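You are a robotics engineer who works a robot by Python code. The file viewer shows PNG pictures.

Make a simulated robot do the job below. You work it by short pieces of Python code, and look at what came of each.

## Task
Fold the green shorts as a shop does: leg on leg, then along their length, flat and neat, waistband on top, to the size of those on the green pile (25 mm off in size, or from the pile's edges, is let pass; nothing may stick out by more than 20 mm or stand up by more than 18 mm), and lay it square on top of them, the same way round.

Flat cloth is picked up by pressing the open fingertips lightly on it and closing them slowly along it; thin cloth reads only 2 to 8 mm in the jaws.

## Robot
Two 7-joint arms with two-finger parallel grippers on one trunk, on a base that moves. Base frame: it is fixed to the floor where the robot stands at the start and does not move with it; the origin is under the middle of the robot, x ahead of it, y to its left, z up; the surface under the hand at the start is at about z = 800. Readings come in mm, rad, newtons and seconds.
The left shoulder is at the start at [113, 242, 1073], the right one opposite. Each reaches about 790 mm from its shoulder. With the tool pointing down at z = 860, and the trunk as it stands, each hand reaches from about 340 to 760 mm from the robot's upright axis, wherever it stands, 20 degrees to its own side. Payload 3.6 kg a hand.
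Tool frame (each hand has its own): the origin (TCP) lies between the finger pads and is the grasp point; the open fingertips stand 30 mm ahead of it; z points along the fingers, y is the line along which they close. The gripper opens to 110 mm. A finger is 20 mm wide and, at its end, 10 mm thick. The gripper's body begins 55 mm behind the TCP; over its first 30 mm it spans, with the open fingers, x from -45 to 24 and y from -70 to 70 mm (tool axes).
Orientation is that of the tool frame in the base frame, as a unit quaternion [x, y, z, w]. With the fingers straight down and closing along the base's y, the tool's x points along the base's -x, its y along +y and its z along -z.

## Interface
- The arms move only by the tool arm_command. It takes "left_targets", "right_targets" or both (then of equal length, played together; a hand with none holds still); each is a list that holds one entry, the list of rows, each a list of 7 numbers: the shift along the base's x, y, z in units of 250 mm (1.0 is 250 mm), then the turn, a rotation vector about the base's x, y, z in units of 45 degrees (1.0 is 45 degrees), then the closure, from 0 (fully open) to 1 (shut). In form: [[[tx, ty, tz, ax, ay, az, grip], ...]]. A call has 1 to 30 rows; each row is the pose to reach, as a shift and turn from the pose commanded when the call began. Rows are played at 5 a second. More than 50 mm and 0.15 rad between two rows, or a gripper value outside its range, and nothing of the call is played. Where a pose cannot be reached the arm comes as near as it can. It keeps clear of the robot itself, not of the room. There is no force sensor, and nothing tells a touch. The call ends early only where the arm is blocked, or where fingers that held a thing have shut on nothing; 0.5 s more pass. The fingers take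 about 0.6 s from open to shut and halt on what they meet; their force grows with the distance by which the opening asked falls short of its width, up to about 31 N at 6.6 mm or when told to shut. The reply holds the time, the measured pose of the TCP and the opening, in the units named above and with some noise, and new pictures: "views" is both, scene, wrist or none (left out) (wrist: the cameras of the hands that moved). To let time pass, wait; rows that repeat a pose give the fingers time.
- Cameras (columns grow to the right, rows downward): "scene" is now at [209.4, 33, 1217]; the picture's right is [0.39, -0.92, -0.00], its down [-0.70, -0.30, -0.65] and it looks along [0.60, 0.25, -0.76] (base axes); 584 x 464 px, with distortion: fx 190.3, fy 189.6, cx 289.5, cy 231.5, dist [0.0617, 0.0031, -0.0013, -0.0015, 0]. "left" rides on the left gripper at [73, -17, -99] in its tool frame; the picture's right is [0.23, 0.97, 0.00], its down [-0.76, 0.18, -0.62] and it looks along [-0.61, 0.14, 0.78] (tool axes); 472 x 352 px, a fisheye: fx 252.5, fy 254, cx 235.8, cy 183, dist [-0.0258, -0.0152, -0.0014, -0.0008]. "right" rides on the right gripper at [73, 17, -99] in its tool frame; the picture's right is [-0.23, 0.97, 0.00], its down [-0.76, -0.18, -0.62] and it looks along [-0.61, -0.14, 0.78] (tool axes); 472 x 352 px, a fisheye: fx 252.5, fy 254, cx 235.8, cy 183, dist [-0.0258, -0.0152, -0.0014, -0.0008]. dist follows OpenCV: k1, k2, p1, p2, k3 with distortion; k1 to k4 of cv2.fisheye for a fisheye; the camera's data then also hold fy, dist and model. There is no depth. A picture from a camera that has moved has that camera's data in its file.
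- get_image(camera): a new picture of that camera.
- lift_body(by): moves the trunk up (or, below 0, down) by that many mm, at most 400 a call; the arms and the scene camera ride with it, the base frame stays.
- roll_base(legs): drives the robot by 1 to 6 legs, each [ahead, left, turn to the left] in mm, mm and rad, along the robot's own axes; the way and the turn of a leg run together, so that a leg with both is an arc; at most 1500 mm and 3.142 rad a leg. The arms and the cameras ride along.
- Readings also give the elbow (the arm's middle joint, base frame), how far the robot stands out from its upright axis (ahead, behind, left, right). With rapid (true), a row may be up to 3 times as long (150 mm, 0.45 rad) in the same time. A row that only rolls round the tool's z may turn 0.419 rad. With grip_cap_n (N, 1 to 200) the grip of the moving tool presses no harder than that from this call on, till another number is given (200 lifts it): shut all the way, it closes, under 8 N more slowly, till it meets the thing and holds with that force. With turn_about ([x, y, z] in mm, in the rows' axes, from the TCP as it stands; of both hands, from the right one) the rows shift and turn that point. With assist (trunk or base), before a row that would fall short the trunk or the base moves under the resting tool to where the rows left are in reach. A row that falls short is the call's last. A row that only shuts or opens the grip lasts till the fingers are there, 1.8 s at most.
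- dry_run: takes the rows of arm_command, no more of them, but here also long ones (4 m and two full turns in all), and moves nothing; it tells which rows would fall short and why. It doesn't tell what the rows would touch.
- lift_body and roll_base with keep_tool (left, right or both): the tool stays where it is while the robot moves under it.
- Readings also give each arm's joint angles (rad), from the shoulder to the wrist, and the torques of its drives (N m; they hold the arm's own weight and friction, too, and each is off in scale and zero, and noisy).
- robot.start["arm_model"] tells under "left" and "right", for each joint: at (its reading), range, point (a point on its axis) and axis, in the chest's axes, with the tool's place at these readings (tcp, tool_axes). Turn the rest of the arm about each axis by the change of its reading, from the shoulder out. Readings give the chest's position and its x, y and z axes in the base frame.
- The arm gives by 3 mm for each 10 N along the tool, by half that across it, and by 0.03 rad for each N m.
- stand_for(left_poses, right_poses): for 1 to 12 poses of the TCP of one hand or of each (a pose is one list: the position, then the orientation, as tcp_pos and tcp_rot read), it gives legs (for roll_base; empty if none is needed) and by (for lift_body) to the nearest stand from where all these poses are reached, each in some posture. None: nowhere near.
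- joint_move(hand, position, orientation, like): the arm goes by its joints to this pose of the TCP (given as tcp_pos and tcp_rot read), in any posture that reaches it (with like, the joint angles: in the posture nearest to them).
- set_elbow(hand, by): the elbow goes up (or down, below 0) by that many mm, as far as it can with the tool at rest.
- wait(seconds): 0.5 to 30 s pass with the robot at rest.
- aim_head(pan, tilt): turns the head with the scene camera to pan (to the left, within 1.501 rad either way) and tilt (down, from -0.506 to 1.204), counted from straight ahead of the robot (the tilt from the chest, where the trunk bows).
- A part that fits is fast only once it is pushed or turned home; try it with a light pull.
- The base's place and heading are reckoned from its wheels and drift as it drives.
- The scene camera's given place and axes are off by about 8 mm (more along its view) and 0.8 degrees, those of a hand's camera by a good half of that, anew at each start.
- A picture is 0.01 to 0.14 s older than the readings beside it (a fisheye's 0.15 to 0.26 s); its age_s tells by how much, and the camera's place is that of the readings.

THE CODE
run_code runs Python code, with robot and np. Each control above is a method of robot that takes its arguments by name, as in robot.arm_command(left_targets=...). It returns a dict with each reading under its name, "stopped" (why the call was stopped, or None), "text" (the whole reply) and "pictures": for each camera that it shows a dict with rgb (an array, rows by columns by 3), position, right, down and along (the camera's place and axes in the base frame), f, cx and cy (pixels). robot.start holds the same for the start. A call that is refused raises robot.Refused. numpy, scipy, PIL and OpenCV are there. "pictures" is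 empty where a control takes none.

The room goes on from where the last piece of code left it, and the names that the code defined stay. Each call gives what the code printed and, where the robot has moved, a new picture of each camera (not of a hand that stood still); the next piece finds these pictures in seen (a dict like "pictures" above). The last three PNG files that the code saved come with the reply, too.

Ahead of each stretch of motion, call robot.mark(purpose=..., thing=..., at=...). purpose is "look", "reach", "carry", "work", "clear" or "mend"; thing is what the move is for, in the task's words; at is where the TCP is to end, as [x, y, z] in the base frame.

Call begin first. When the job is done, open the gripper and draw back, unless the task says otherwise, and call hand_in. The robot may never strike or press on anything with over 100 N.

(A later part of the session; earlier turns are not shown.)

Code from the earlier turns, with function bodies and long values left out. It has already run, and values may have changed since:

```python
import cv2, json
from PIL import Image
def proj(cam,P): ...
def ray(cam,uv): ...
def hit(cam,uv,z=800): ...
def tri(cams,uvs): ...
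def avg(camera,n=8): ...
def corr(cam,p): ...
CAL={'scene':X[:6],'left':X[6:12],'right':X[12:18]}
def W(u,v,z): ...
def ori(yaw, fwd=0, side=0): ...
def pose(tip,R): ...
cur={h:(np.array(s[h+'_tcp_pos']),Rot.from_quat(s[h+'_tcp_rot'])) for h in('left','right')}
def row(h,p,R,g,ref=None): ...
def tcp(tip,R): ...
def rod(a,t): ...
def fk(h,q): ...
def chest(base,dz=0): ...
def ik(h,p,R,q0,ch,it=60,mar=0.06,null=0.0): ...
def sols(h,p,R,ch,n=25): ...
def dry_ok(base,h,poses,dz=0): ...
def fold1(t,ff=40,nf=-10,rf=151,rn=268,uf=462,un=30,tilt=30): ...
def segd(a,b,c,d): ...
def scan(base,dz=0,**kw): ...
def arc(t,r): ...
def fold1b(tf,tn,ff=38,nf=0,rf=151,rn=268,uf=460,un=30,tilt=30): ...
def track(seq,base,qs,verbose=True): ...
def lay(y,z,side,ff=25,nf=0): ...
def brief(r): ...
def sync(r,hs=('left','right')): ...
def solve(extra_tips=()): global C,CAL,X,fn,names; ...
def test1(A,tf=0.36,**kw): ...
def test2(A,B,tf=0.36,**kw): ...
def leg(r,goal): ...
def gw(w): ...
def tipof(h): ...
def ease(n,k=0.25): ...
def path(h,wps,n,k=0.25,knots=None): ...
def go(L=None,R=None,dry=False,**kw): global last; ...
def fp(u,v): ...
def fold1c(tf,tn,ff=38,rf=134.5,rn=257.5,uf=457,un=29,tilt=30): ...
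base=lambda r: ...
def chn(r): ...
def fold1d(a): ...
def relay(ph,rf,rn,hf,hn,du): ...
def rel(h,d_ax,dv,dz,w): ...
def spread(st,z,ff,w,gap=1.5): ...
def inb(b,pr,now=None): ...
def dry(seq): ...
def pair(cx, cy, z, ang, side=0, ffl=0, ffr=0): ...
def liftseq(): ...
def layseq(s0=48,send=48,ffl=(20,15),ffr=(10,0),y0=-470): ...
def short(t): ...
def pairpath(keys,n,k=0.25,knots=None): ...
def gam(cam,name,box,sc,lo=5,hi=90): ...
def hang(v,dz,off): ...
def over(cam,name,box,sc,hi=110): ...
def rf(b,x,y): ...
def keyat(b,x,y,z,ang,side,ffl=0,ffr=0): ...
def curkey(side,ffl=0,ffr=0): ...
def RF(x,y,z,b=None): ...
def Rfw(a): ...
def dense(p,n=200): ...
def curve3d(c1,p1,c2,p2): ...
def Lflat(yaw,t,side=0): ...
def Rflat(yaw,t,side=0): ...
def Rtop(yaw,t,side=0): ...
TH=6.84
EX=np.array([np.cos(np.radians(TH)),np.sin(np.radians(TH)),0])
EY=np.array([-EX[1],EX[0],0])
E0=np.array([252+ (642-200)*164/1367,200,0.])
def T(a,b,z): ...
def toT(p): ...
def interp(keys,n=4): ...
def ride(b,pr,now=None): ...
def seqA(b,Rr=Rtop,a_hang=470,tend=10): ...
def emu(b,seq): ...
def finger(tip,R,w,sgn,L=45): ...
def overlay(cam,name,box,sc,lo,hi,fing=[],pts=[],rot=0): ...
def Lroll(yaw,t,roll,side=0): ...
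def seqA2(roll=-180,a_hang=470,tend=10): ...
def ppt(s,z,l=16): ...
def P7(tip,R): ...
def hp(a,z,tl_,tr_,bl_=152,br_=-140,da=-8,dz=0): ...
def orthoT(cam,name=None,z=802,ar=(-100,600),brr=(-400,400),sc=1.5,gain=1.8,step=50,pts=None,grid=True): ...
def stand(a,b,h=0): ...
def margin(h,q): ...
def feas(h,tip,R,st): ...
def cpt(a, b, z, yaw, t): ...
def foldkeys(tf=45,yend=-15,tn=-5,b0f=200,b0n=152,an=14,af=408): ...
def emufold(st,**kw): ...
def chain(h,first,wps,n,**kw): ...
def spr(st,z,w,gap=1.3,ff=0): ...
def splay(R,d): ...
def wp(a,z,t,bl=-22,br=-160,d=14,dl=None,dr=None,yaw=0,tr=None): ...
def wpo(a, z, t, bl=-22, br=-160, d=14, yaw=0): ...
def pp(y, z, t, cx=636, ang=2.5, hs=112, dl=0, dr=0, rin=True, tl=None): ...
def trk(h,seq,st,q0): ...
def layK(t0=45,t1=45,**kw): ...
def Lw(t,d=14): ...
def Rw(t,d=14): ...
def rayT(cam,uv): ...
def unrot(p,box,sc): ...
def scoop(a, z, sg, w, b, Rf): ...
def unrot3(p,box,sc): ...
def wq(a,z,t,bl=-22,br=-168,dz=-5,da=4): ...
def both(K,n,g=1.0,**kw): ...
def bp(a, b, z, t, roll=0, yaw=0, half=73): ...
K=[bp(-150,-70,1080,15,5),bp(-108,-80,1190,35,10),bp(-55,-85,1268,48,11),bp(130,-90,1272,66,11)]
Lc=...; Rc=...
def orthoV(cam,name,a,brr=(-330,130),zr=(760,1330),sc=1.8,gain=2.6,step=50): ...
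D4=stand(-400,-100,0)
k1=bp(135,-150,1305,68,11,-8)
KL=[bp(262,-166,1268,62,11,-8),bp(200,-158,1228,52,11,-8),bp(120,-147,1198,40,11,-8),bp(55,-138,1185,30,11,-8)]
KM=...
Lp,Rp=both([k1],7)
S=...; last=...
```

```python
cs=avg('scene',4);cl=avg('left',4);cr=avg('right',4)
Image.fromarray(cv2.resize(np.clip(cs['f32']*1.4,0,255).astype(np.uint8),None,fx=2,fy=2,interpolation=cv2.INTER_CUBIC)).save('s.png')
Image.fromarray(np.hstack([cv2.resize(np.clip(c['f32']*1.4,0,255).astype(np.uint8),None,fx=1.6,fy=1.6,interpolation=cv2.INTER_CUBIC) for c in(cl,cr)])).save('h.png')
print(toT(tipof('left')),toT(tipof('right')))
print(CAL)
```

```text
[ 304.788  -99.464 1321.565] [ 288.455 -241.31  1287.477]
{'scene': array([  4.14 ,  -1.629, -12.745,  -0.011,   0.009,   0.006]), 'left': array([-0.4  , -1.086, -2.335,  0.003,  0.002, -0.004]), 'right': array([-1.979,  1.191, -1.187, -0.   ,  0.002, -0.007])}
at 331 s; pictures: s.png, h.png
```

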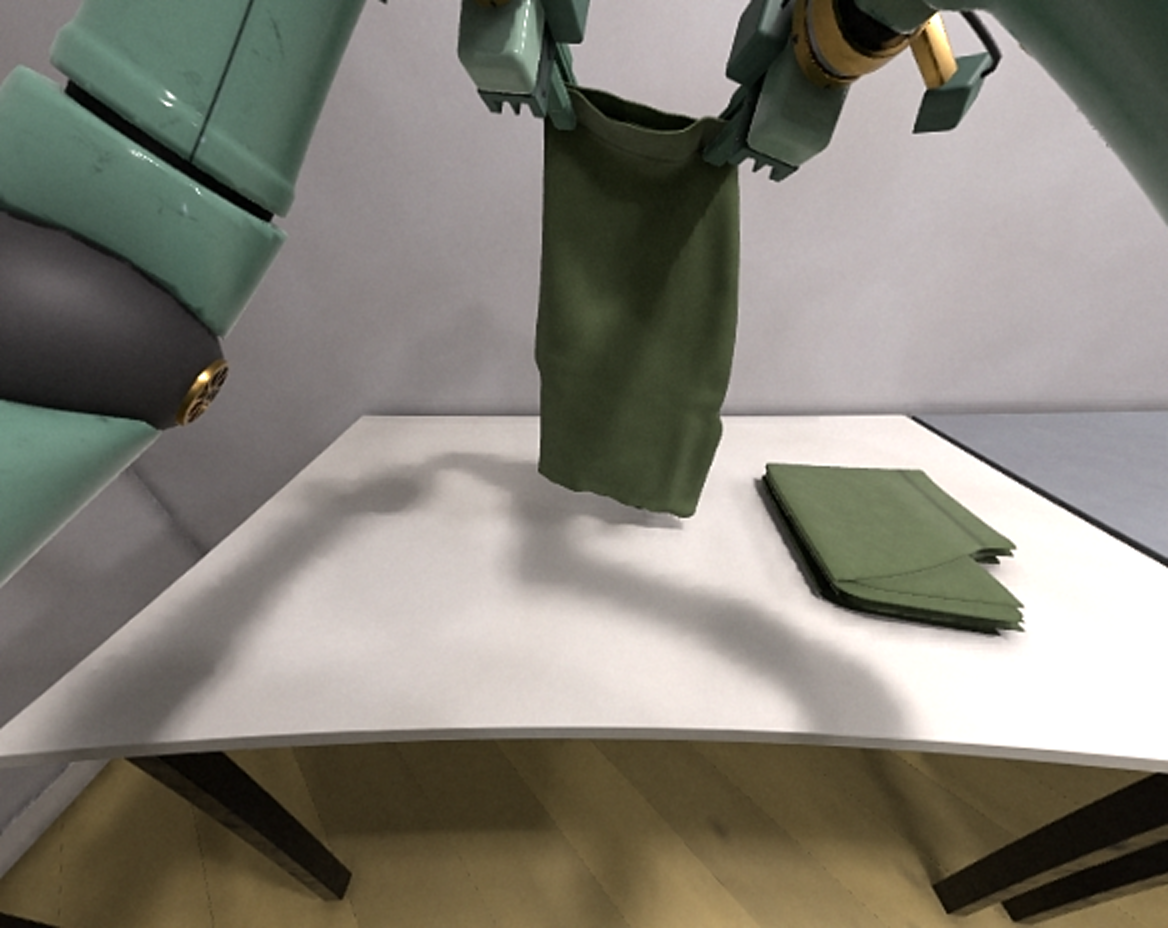

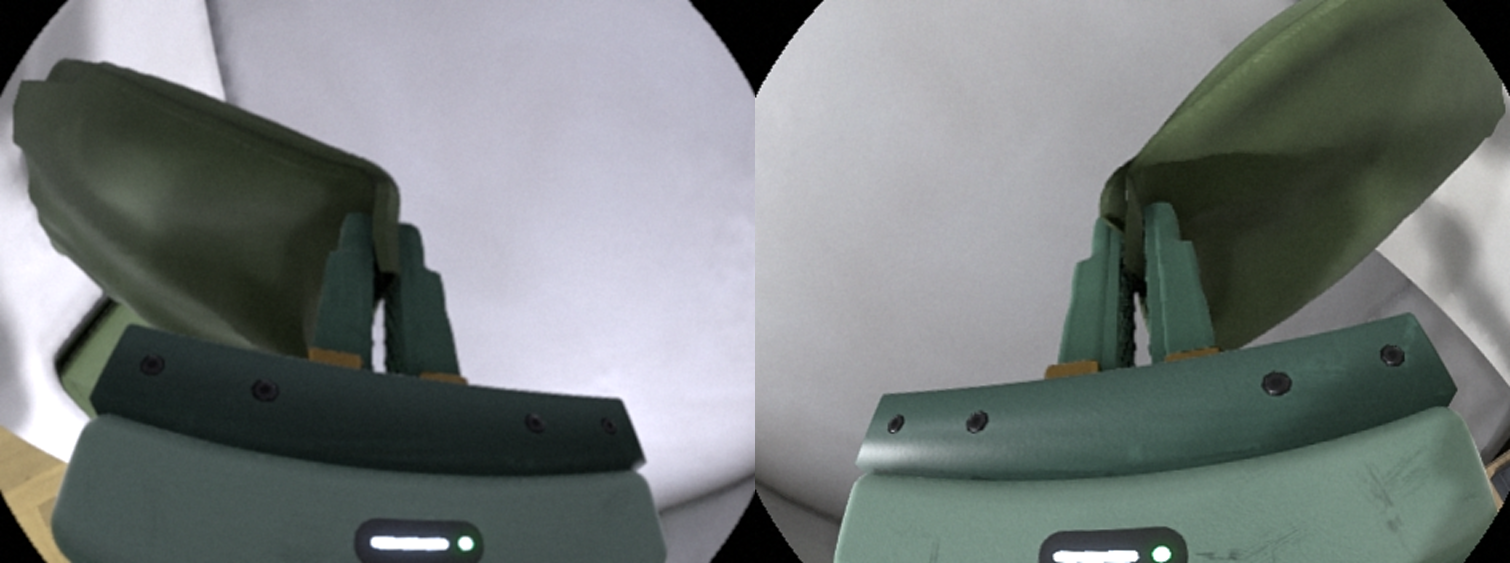

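```python
Lp,Rp=both(KL,16)
if go(Lp,Rp,dry=True):
    robot.mark(purpose='work',thing='green shorts: lay the doubled legs flat on the table',at=list(map(float,tcp(*KL[-1][0]))))
    r=go(Lp,Rp)
    cs=avg('scene',4);cl=avg('left',4);cr=avg('right',4)
    Image.fromarray(cv2.resize(np.clip(cs['f32']*1.4,0,255).astype(np.uint8),None,fx=2,fy=2,interpolation=cv2.INTER_CUBIC)).save('s.png')
    Image.fromarray(np.hstack([cv2.resize(np.clip(c['f32']*1.4,0,255).astype(np.uint8),None,fx=1.6,fy=1.6,interpolation=cv2.INTER_CUBIC) for c in(cl,cr)])).save('h.png')
    Image.fromarray(np.hstack([orthoT(corr(c,CAL[n]),None,804,(-100,400),(-400,100),1.5,2.0) for c,n in((cl,'left'),(cr,'right'))])).save('o.png')
```

```text
left max step 26 mm 0.064 rad
right max step 26 mm 0.064 rad
every row is in reach
left err [-0.3 -0.4 -0.4] rot err [-0.004 -0.007 -0.001] w 6.5 tau [15.21, 1.68, 5.01, -4.79, -0.74, -0.55, -0.01]
right err [-0.4  0.1  0.6] rot err [-0.003 -0.002  0.002] w 6.1 tau [8.61, -2.01, 4.06, -4.16, -0.45, -0.29, 0.07]
stopped: None t 334.6 chest [10.8, 61.2, 1078.2]
at 335 s; pictures: scene, right, left, s.png, h.png, o.png
```

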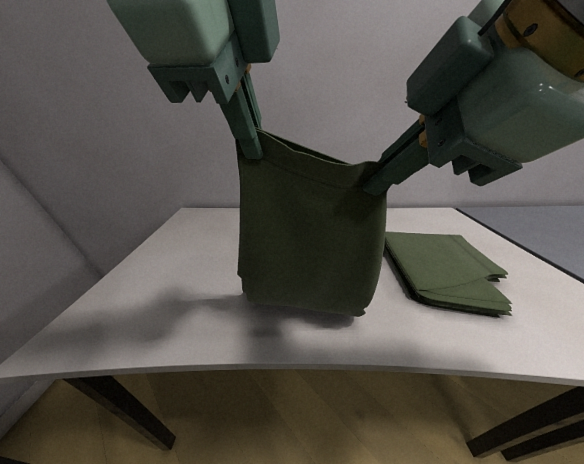

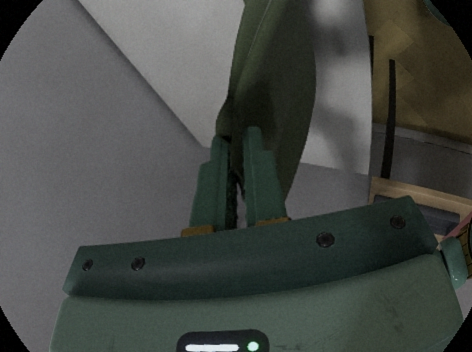

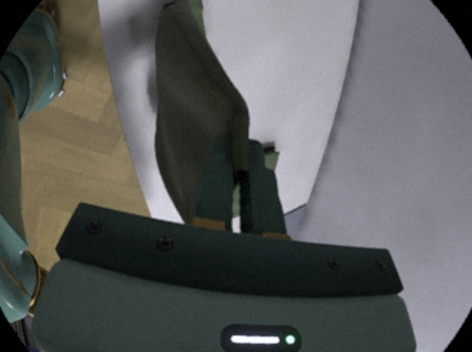

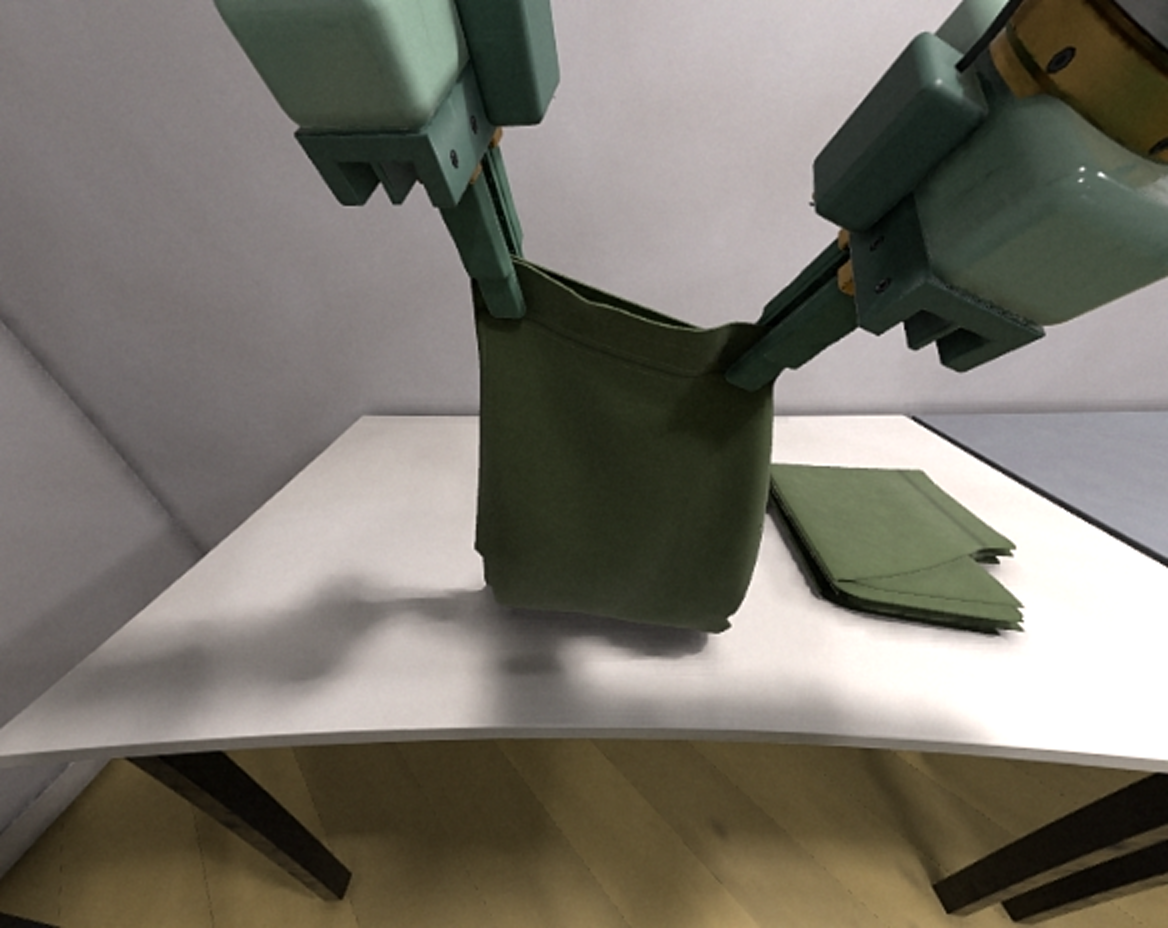

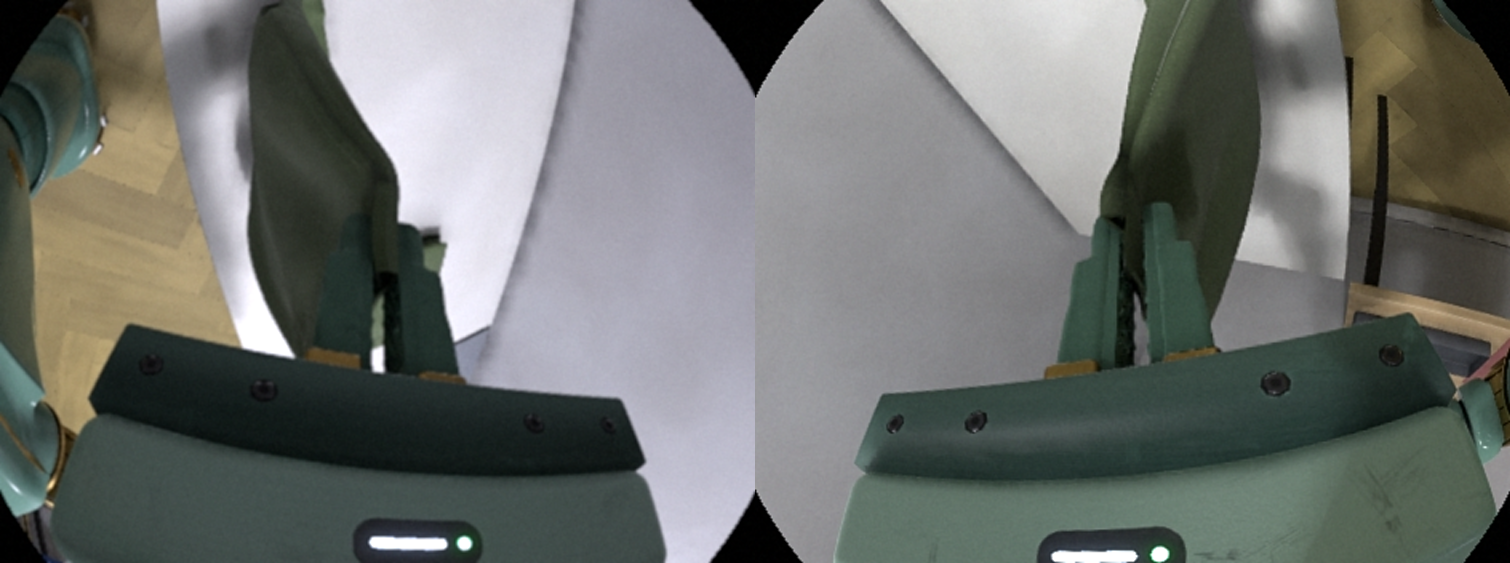

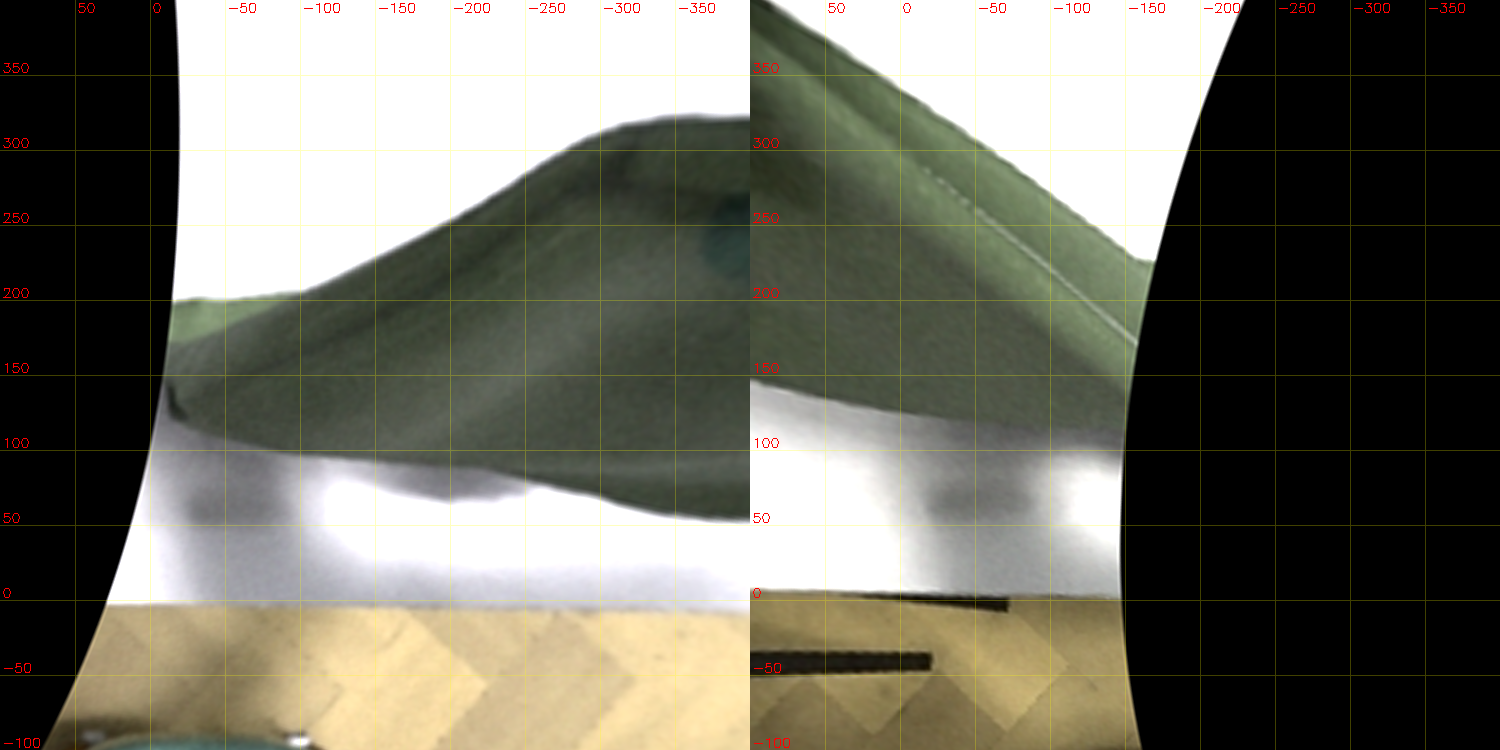

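```python
cs=avg('scene',10);cl=avg('left',10);cr=avg('right',10)
gam(cl,'a.png',(120,0,280,120),7,5,140);gam(cr,'b.png',(200,0,360,120),7,5,140);gam(cs,'c.png',(220,220,400,340),7,5,110)
print(toT(cl['position']),toT(cr['position']),toT(cs['position']))
```

```text
[   6.58    25.699 1305.2  ] [ -37.447 -314.478 1230.   ] [-173.652 -102.347 1242.7  ]
at 335 s; pictures: a.png, b.png, c.png
```

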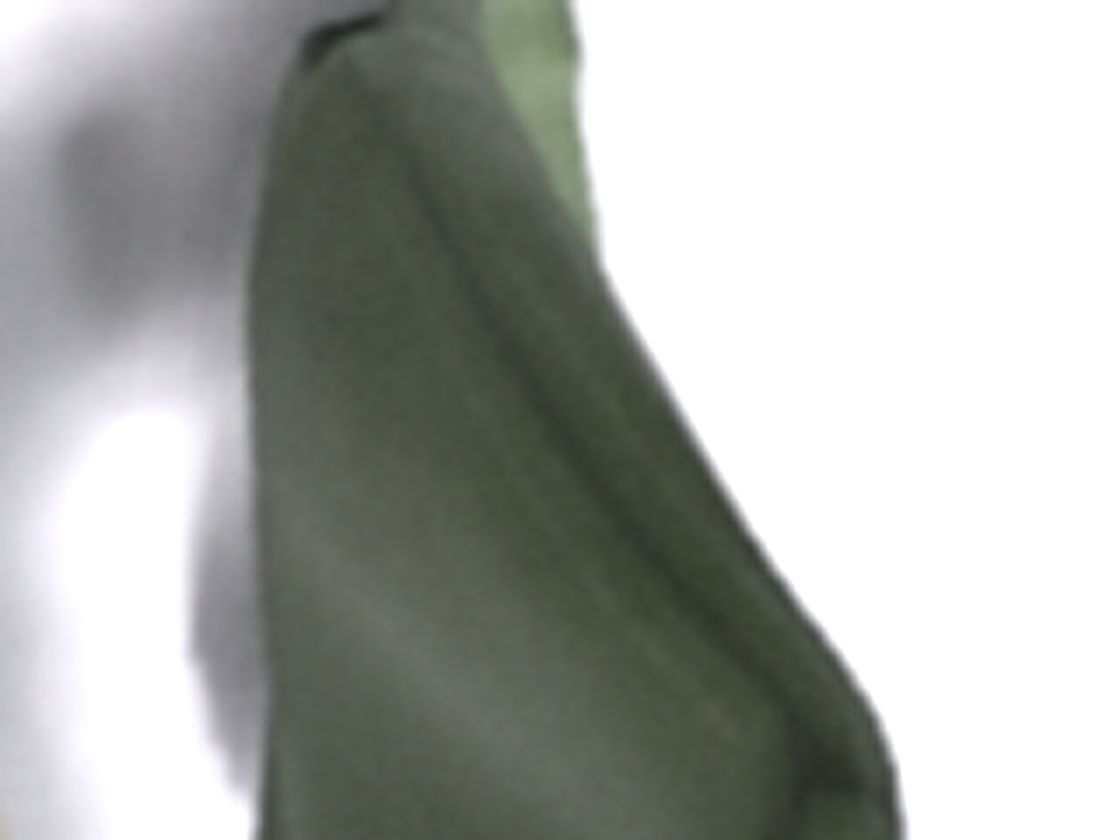

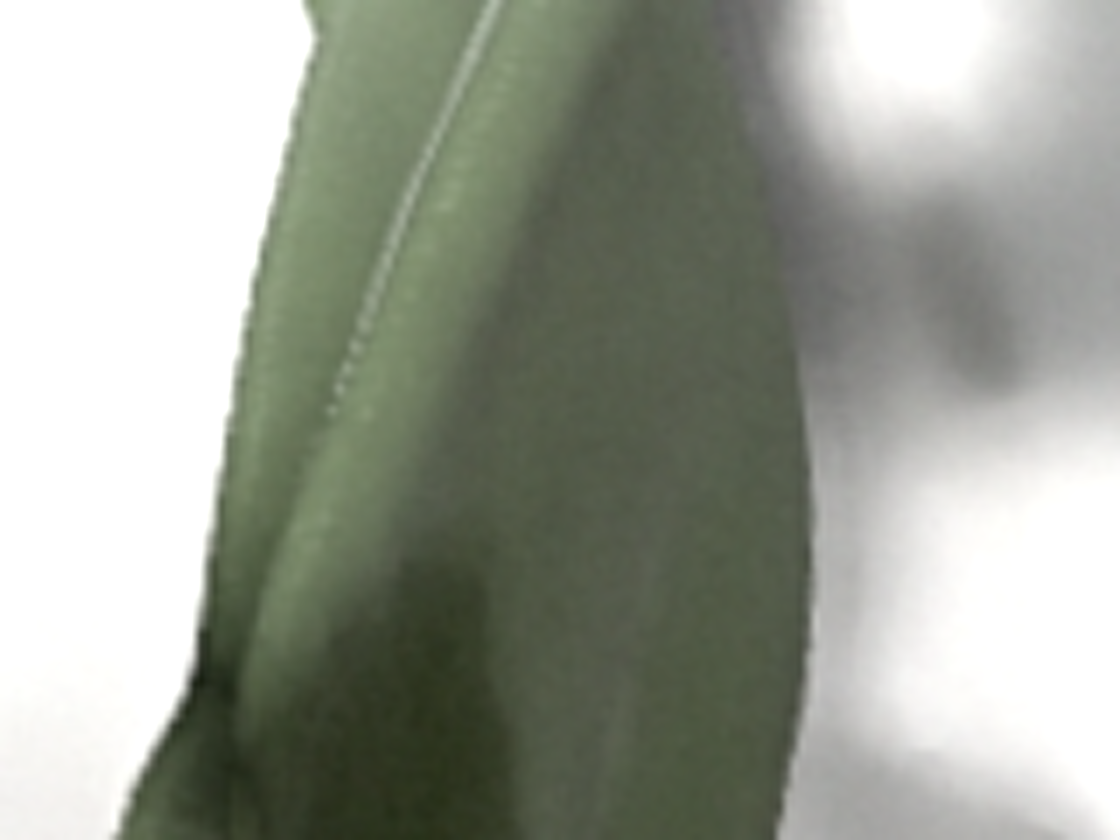

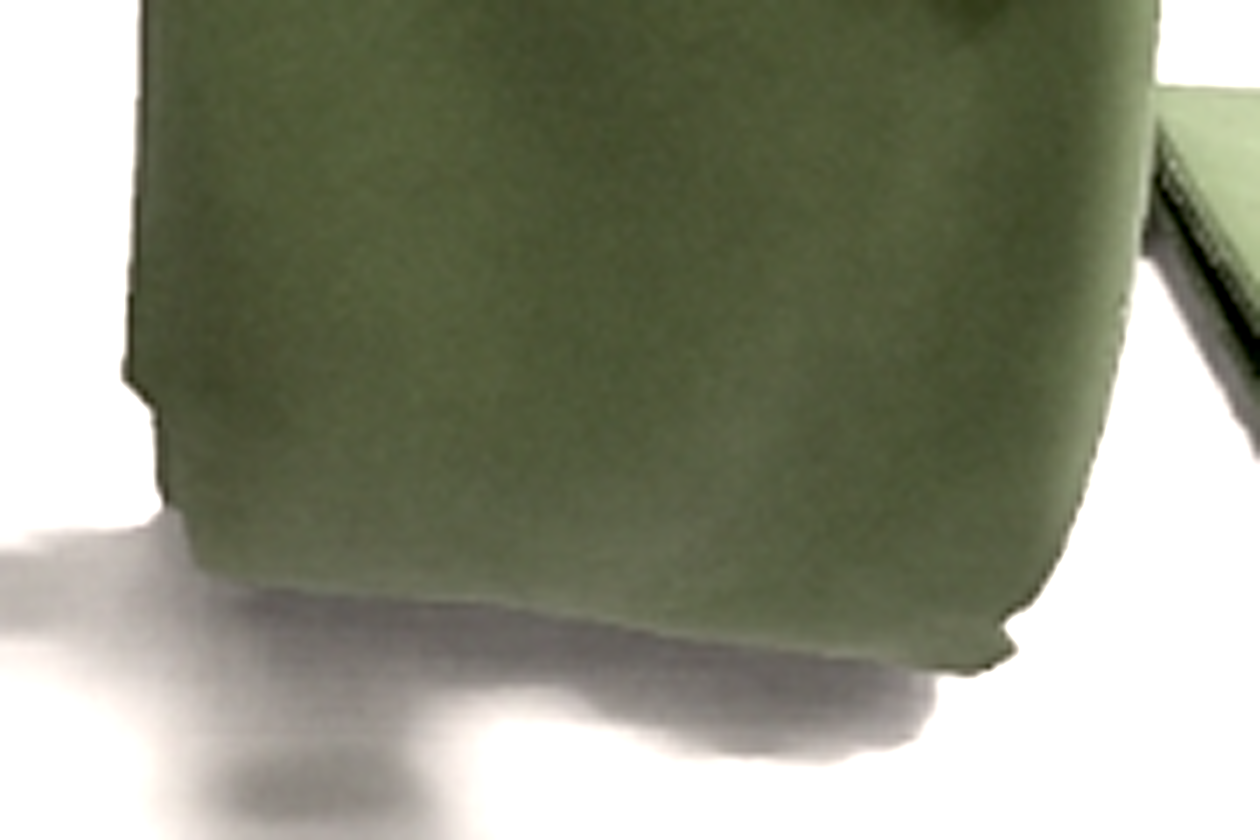

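```python
S=corr(cs,CAL['scene']);Lc=corr(cl,CAL['left']);Rc=corr(cr,CAL['right'])
p,e=tri([S,Lc],[(237.6,273.6),(163.2,7)]);print('crotch',toT(p),e)
uv=np.array([[170,510],[205,570],[480,600],[700,640],[970,675],[1018,650],[1003,625]])/7+[220,220]-0.43
for z in(803,815): print(z,np.array([toT(q) for q in hit(S,uv,z)]).round(0)[:,:2].tolist())
uv=np.array([[570,5],[580,60],[590,200],[600,255]])/7+[120,0]-0.43
for z in(805,820): print('L',z,np.array([toT(q) for q in hit(Lc,uv,z)]).round(0)[:,:2].tolist())
uv=np.array([[305,3],[316,35]])/7+[200,0]-0.43
for z in(805,820): print('R',z,np.array([toT(q) for q in hit(Rc,uv,z)]).round(0)[:,:2].tolist())
print(toT(tipof('left')),toT(tipof('right')))
```

```text
crotch [ 83.604  -5.009 971.157] [np.float64(1.506162914494848), np.float64(1.506162914494858)]
803 [[173.0, 20.0], [145.0, 1.0], [130.0, -105.0], [113.0, -186.0], [100.0, -281.0], [110.0, -301.0], [120.0, -299.0]]
815 [[164.0, 17.0], [136.0, -2.0], [122.0, -105.0], [105.0, -184.0], [93.0, -276.0], [102.0, -296.0], [112.0, -294.0]]
L 805 [[199.0, -16.0], [201.0, -34.0], [203.0, -80.0], [206.0, -99.0]]
L 820 [[193.0, -15.0], [195.0, -32.0], [197.0, -77.0], [200.0, -95.0]]
R 805 [[225.0, -169.0], [227.0, -158.0]]
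R 820 [[216.0, -174.0], [218.0, -164.0]]
[  63.937  -67.227 1203.129] [  46.063 -208.773 1166.871]
at 335 s; pictures: none, as the robot has not moved
```

```python
K1=[bp(3,-115,1180,22,5.5,-8)]
Lp,Rp=both(K1,7)
def look(z=804,ar=(-100,400),brr=(-400,100),n=6):
    global cs,cl,cr,S,Lc,Rc
    cs=avg('scene',n);cl=avg('left',n);cr=avg('right',n)
    S=corr(cs,CAL['scene']);Lc=corr(cl,CAL['left']);Rc=corr(cr,CAL['right'])
    Image.fromarray(cv2.resize(np.clip(cs['f32']*1.4,0,255).astype(np.uint8),None,fx=2,fy=2,interpolation=cv2.INTER_CUBIC)).save('s.png')
    Image.fromarray(np.hstack([cv2.resize(np.clip(c['f32']*1.4,0,255).astype(np.uint8),None,fx=1.6,fy=1.6,interpolation=cv2.INTER_CUBIC) for c in(cl,cr)])).save('h.png')
    Image.fromarray(np.hstack([orthoT(c,None,z,ar,brr,1.5,2.0) for c in(Lc,Rc)])).save('o.png')
if go(Lp,Rp,dry=True):
    robot.mark(purpose='work',thing='green shorts: draw the legs square toward the table edge',at=list(map(float,tcp(*K1[-1][0]))))
    r=go(Lp,Rp);look()
```

```text
left max step 9 mm 0.029 rad
right max step 9 mm 0.029 rad
every row is in reach
left err [-0.5 -0.  -0.4] rot err [-0.001 -0.004  0.001] w 6.5 tau [13.82, 1.43, 4.4, -6.01, -0.49, -0.71, -0.08]
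right err [0.6 0.2 0.5] rot err [ 0.    -0.003  0.002] w 6.1 tau [9.18, -2.13, 3.01, -4.47, -0.16, -0.46, 0.05]
stopped: None t 336.6 chest [10.9, 61.3, 1078.2]
at 337 s; pictures: scene, right, left, s.png, h.png, o.png
```

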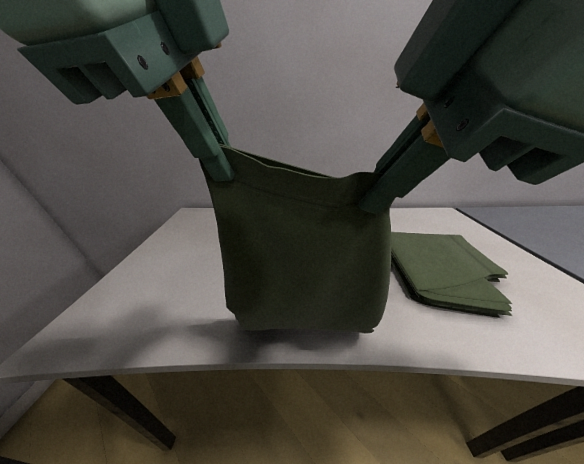

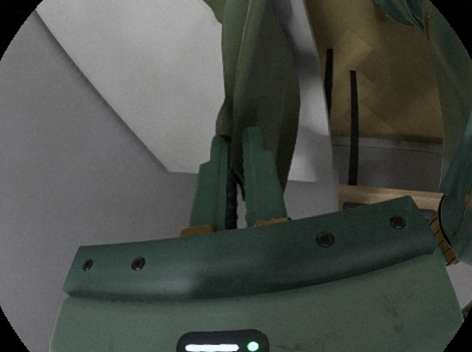

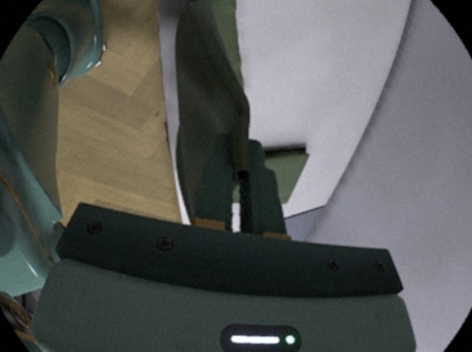

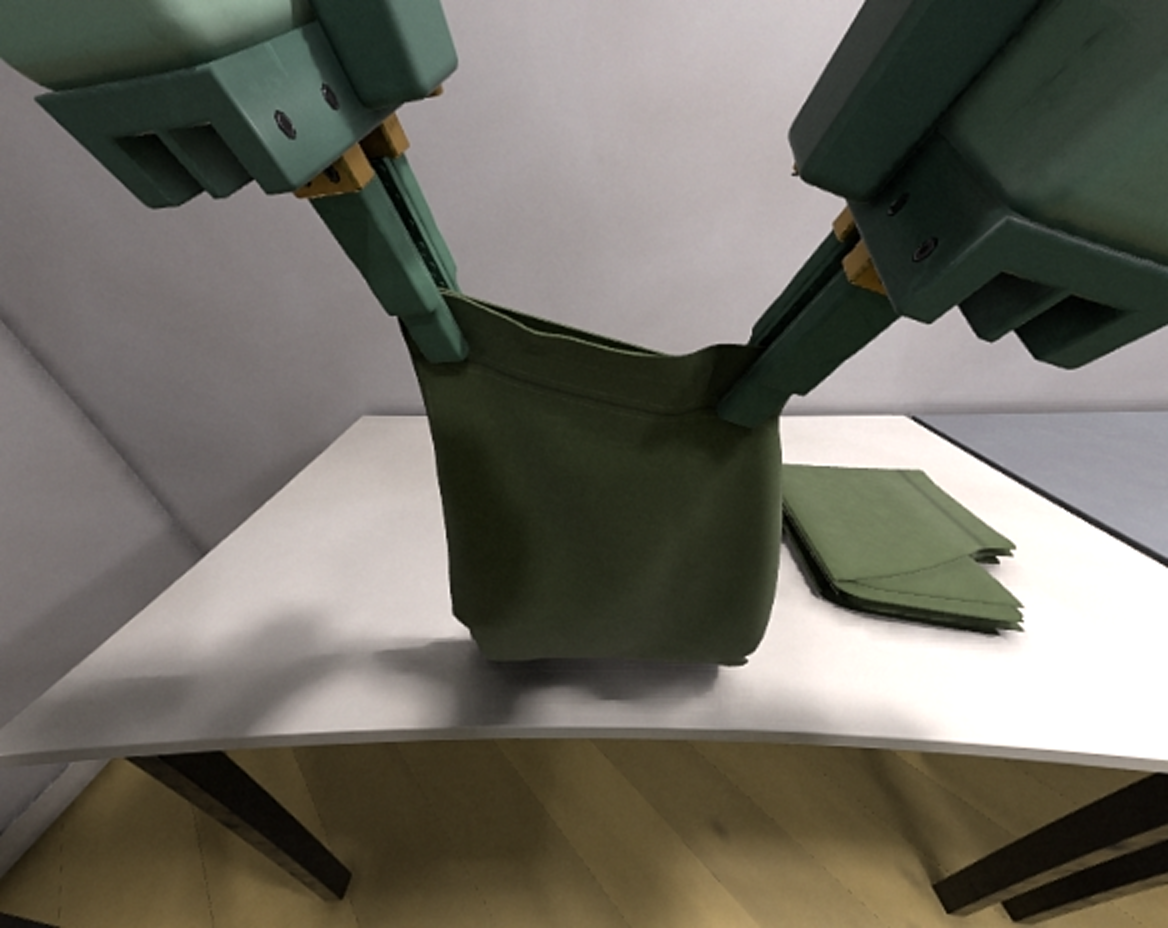

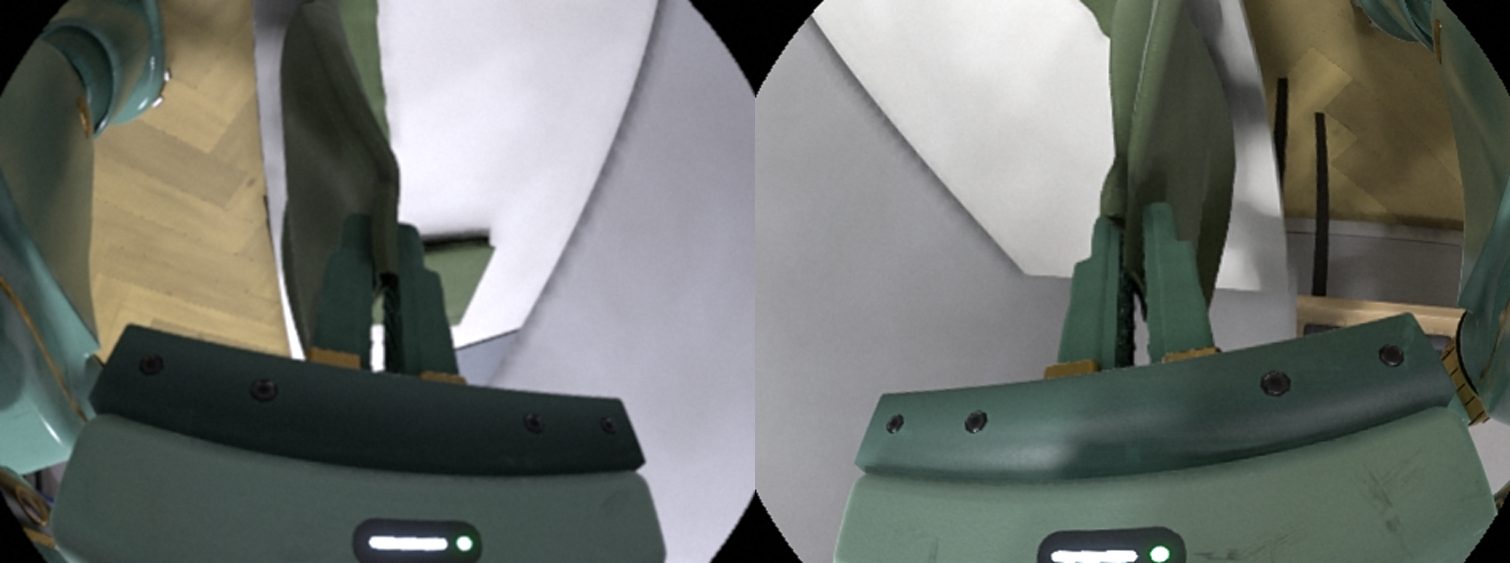

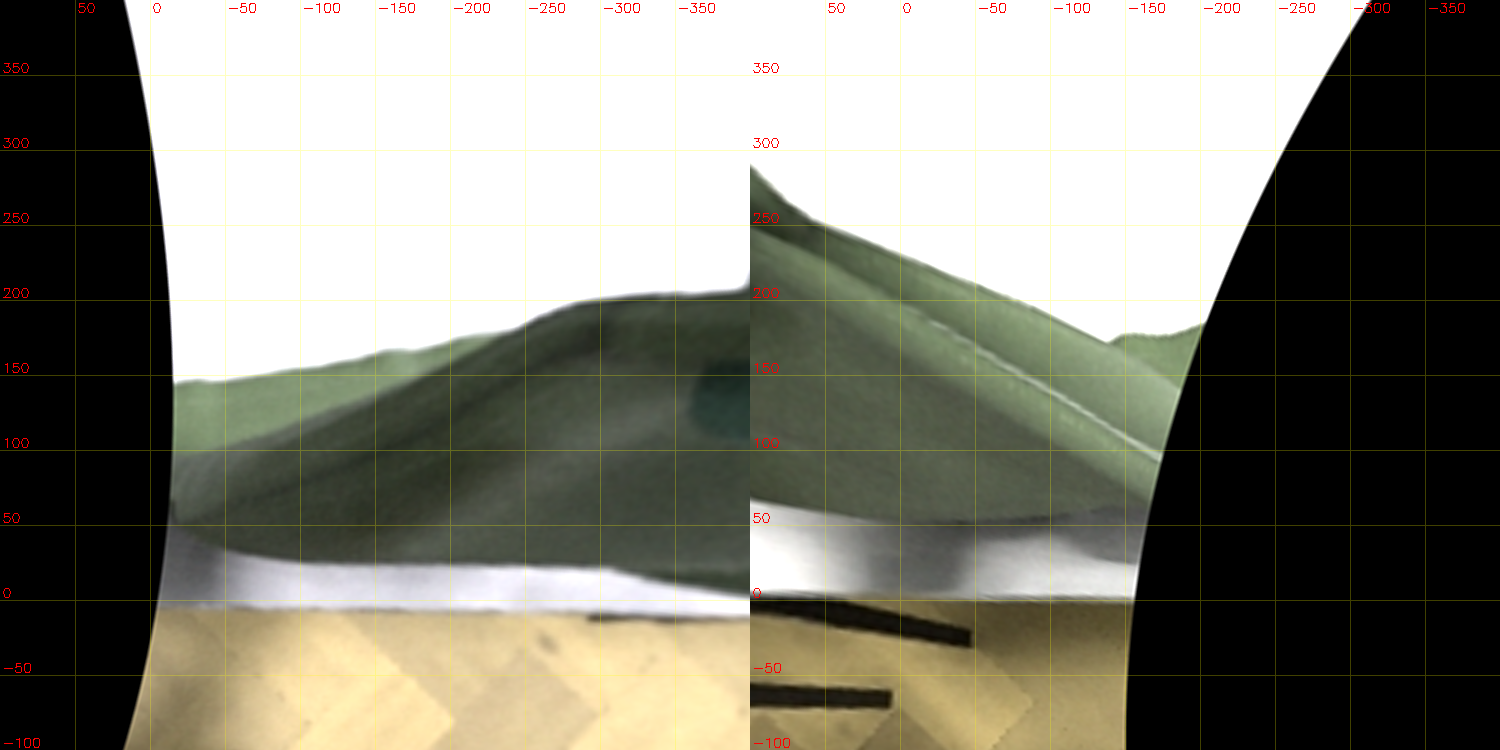

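```python
c0=corr(robot.start['pictures']['scene'],CAL['scene'])
orthoT(c0,'o.png',804,(-100,650),(-500,500),1.2,1.8)
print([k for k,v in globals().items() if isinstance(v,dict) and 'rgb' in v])
import os;print(sorted(os.listdir('.')))
```

```text
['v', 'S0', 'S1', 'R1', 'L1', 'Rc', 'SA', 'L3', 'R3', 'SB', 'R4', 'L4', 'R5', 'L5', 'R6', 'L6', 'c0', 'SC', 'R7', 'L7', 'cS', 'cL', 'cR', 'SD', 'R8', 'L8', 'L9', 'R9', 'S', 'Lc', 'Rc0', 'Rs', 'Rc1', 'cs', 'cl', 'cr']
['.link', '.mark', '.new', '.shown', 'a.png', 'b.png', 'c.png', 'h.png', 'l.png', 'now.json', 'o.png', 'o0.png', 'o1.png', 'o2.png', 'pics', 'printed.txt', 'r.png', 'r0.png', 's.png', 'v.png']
at 337 s; pictures: o.png
```

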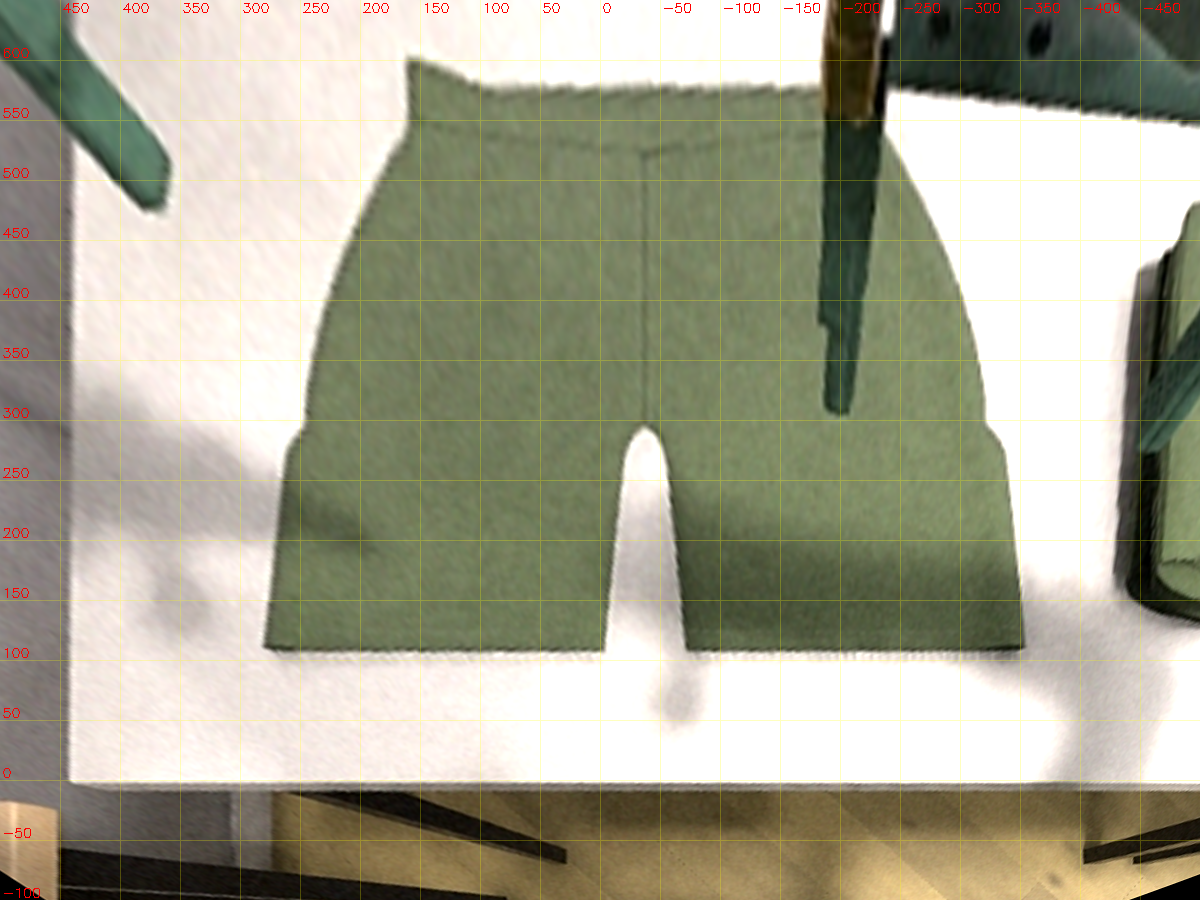

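```python
gam(cl,'a.png',(150,0,290,105),8,5,140);gam(cs,'c.png',(190,140,400,345),5,5,110)
print(toT(tipof('left')),toT(tipof('right')))
for uv in[(226.5,306.5),(235,314),(237.5,322),(243,330),(300,329.5),(372,332.5),(200,160),(215,210),(222,260)]:
    d=ray(S,[uv])[0];o=S['position']
    print(uv,[toT(o+d*((a-toT(o)[0])/(d@EX))).round(0).tolist() for a in(10,30,50,70)],toT(hit(S,[uv],805)[0]).round(0))
print(tri([S,Lc],[(226.5,306.5),(189,2)]),toT(tri([S,Lc],[(226.5,306.5),(189,2)])[0]))
```

```text
[  12.346  -43.115 1191.343] [  -6.346 -186.885 1168.657]
(226.5, 306.5) [[10.0, -5.0, 974.0], [30.0, 5.0, 945.0], [50.0, 16.0, 917.0], [70.0, 26.0, 888.0]] [128.  56. 805.]
(235, 314) [[10.0, -16.0, 953.0], [30.0, -7.0, 922.0], [50.0, 3.0, 892.0], [70.0, 12.0, 861.0]] [106.  29. 805.]
(237.5, 322) [[10.0, -17.0, 930.0], [30.0, -8.0, 897.0], [50.0, 2.0, 863.0], [70.0, 11.0, 830.0]] [ 85.  18. 805.]
(243, 330) [[10.0, -23.0, 904.0], [30.0, -15.0, 869.0], [50.0, -6.0, 833.0], [70.0, 3.0, 797.0]] [ 65.   1. 805.]
(300, 329.5) [[10.0, -127.0, 903.0], [30.0, -129.0, 867.0], [50.0, -131.0, 831.0], [70.0, -134.0, 795.0]] [  65. -133.  805.]
(372, 332.5) [[10.0, -260.0, 895.0], [30.0, -276.0, 858.0], [50.0, -292.0, 821.0], [70.0, -308.0, 784.0]] [  59. -299.  805.]
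(200, 160) [[10.0, -22.0, 1204.0], [30.0, -14.0, 1199.0], [50.0, -5.0, 1194.0], [70.0, 4.0, 1190.0]] [1655.  692.  805.]
(215, 210) [[10.0, -24.0, 1151.0], [30.0, -16.0, 1140.0], [50.0, -7.0, 1130.0], [70.0, 1.0, 1120.0]] [676. 259. 805.]
(222, 260) [[10.0, -17.0, 1075.0], [30.0, -8.0, 1057.0], [50.0, 1.0, 1039.0], [70.0, 11.0, 1021.0]] [307. 120. 805.]
(array([333.48 , 208.379, 946.201]), [np.float64(0.25004603950544496), np.float64(0.2500460395053634)]) [ 29.248   4.931 946.201]
at 337 s; pictures: a.png, c.png
```

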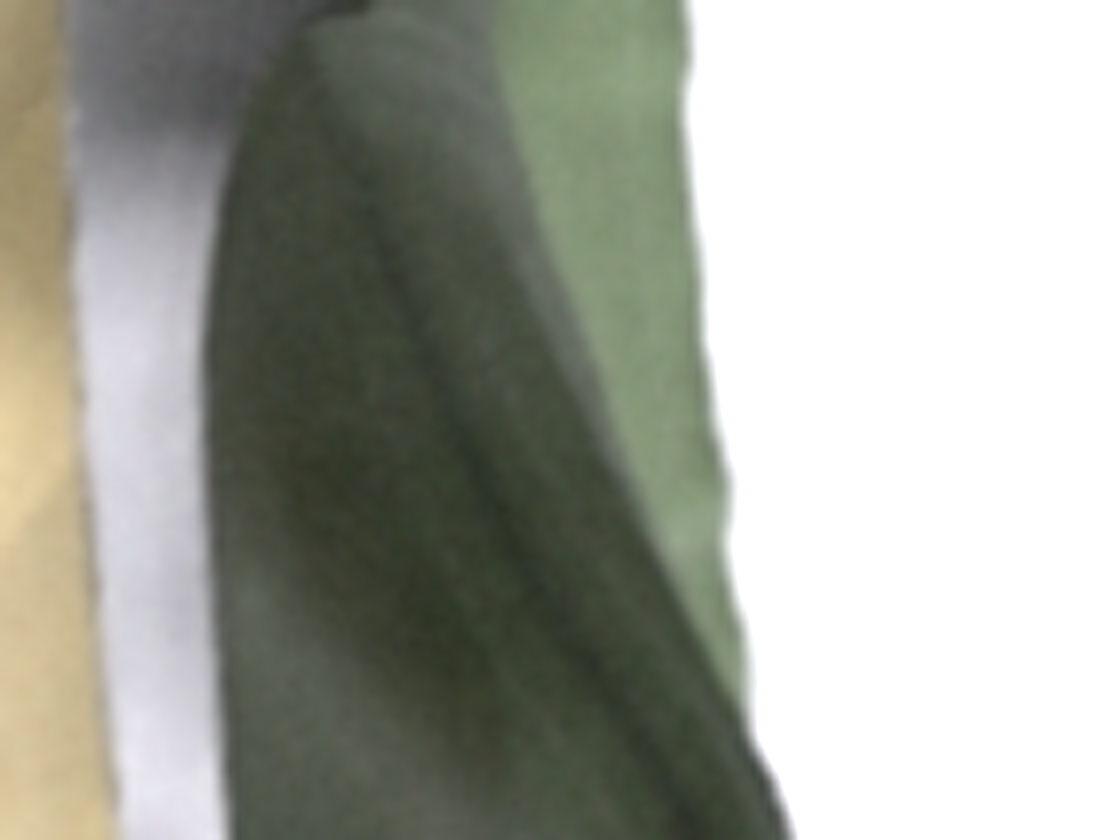

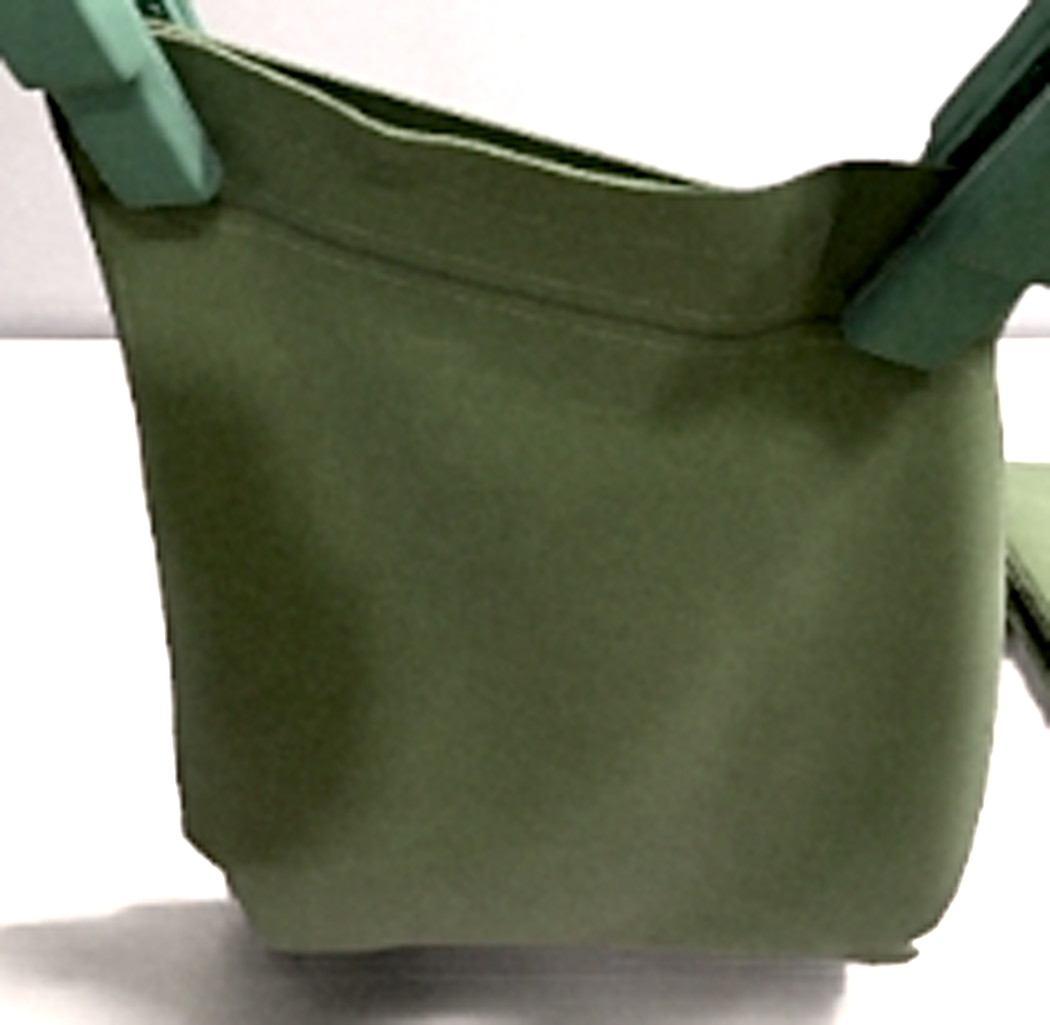

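```python
K1=[bp(3,-62,1183,20,-3.5,-8)]
Lp,Rp=both(K1,7)
if go(Lp,Rp,dry=True):
    robot.mark(purpose='work',thing='green shorts: square the legs to the table edge',at=list(map(float,tcp(*K1[-1][0]))))
    r=go(Lp,Rp);look()
```

```text
left max step 10 mm 0.027 rad
right max step 10 mm 0.027 rad
every row is in reach
left err [-0.3 -0.9 -0.2] rot err [ 0.003 -0.005 -0.001] w 6.5 tau [14.27, -0.81, 4.04, -5.58, -0.44, -0.42, 0.04]
right err [-0.5 -0.6 -0.6] rot err [ 0.002 -0.005  0.004] w 6.1 tau [7.86, 0.73, 3.76, -4.82, -0.31, -0.44, 0.05]
stopped: None t 339.2 chest [10.6, 61.0, 1078.7]
at 340 s; pictures: scene, right, left, s.png, h.png, o.png
```

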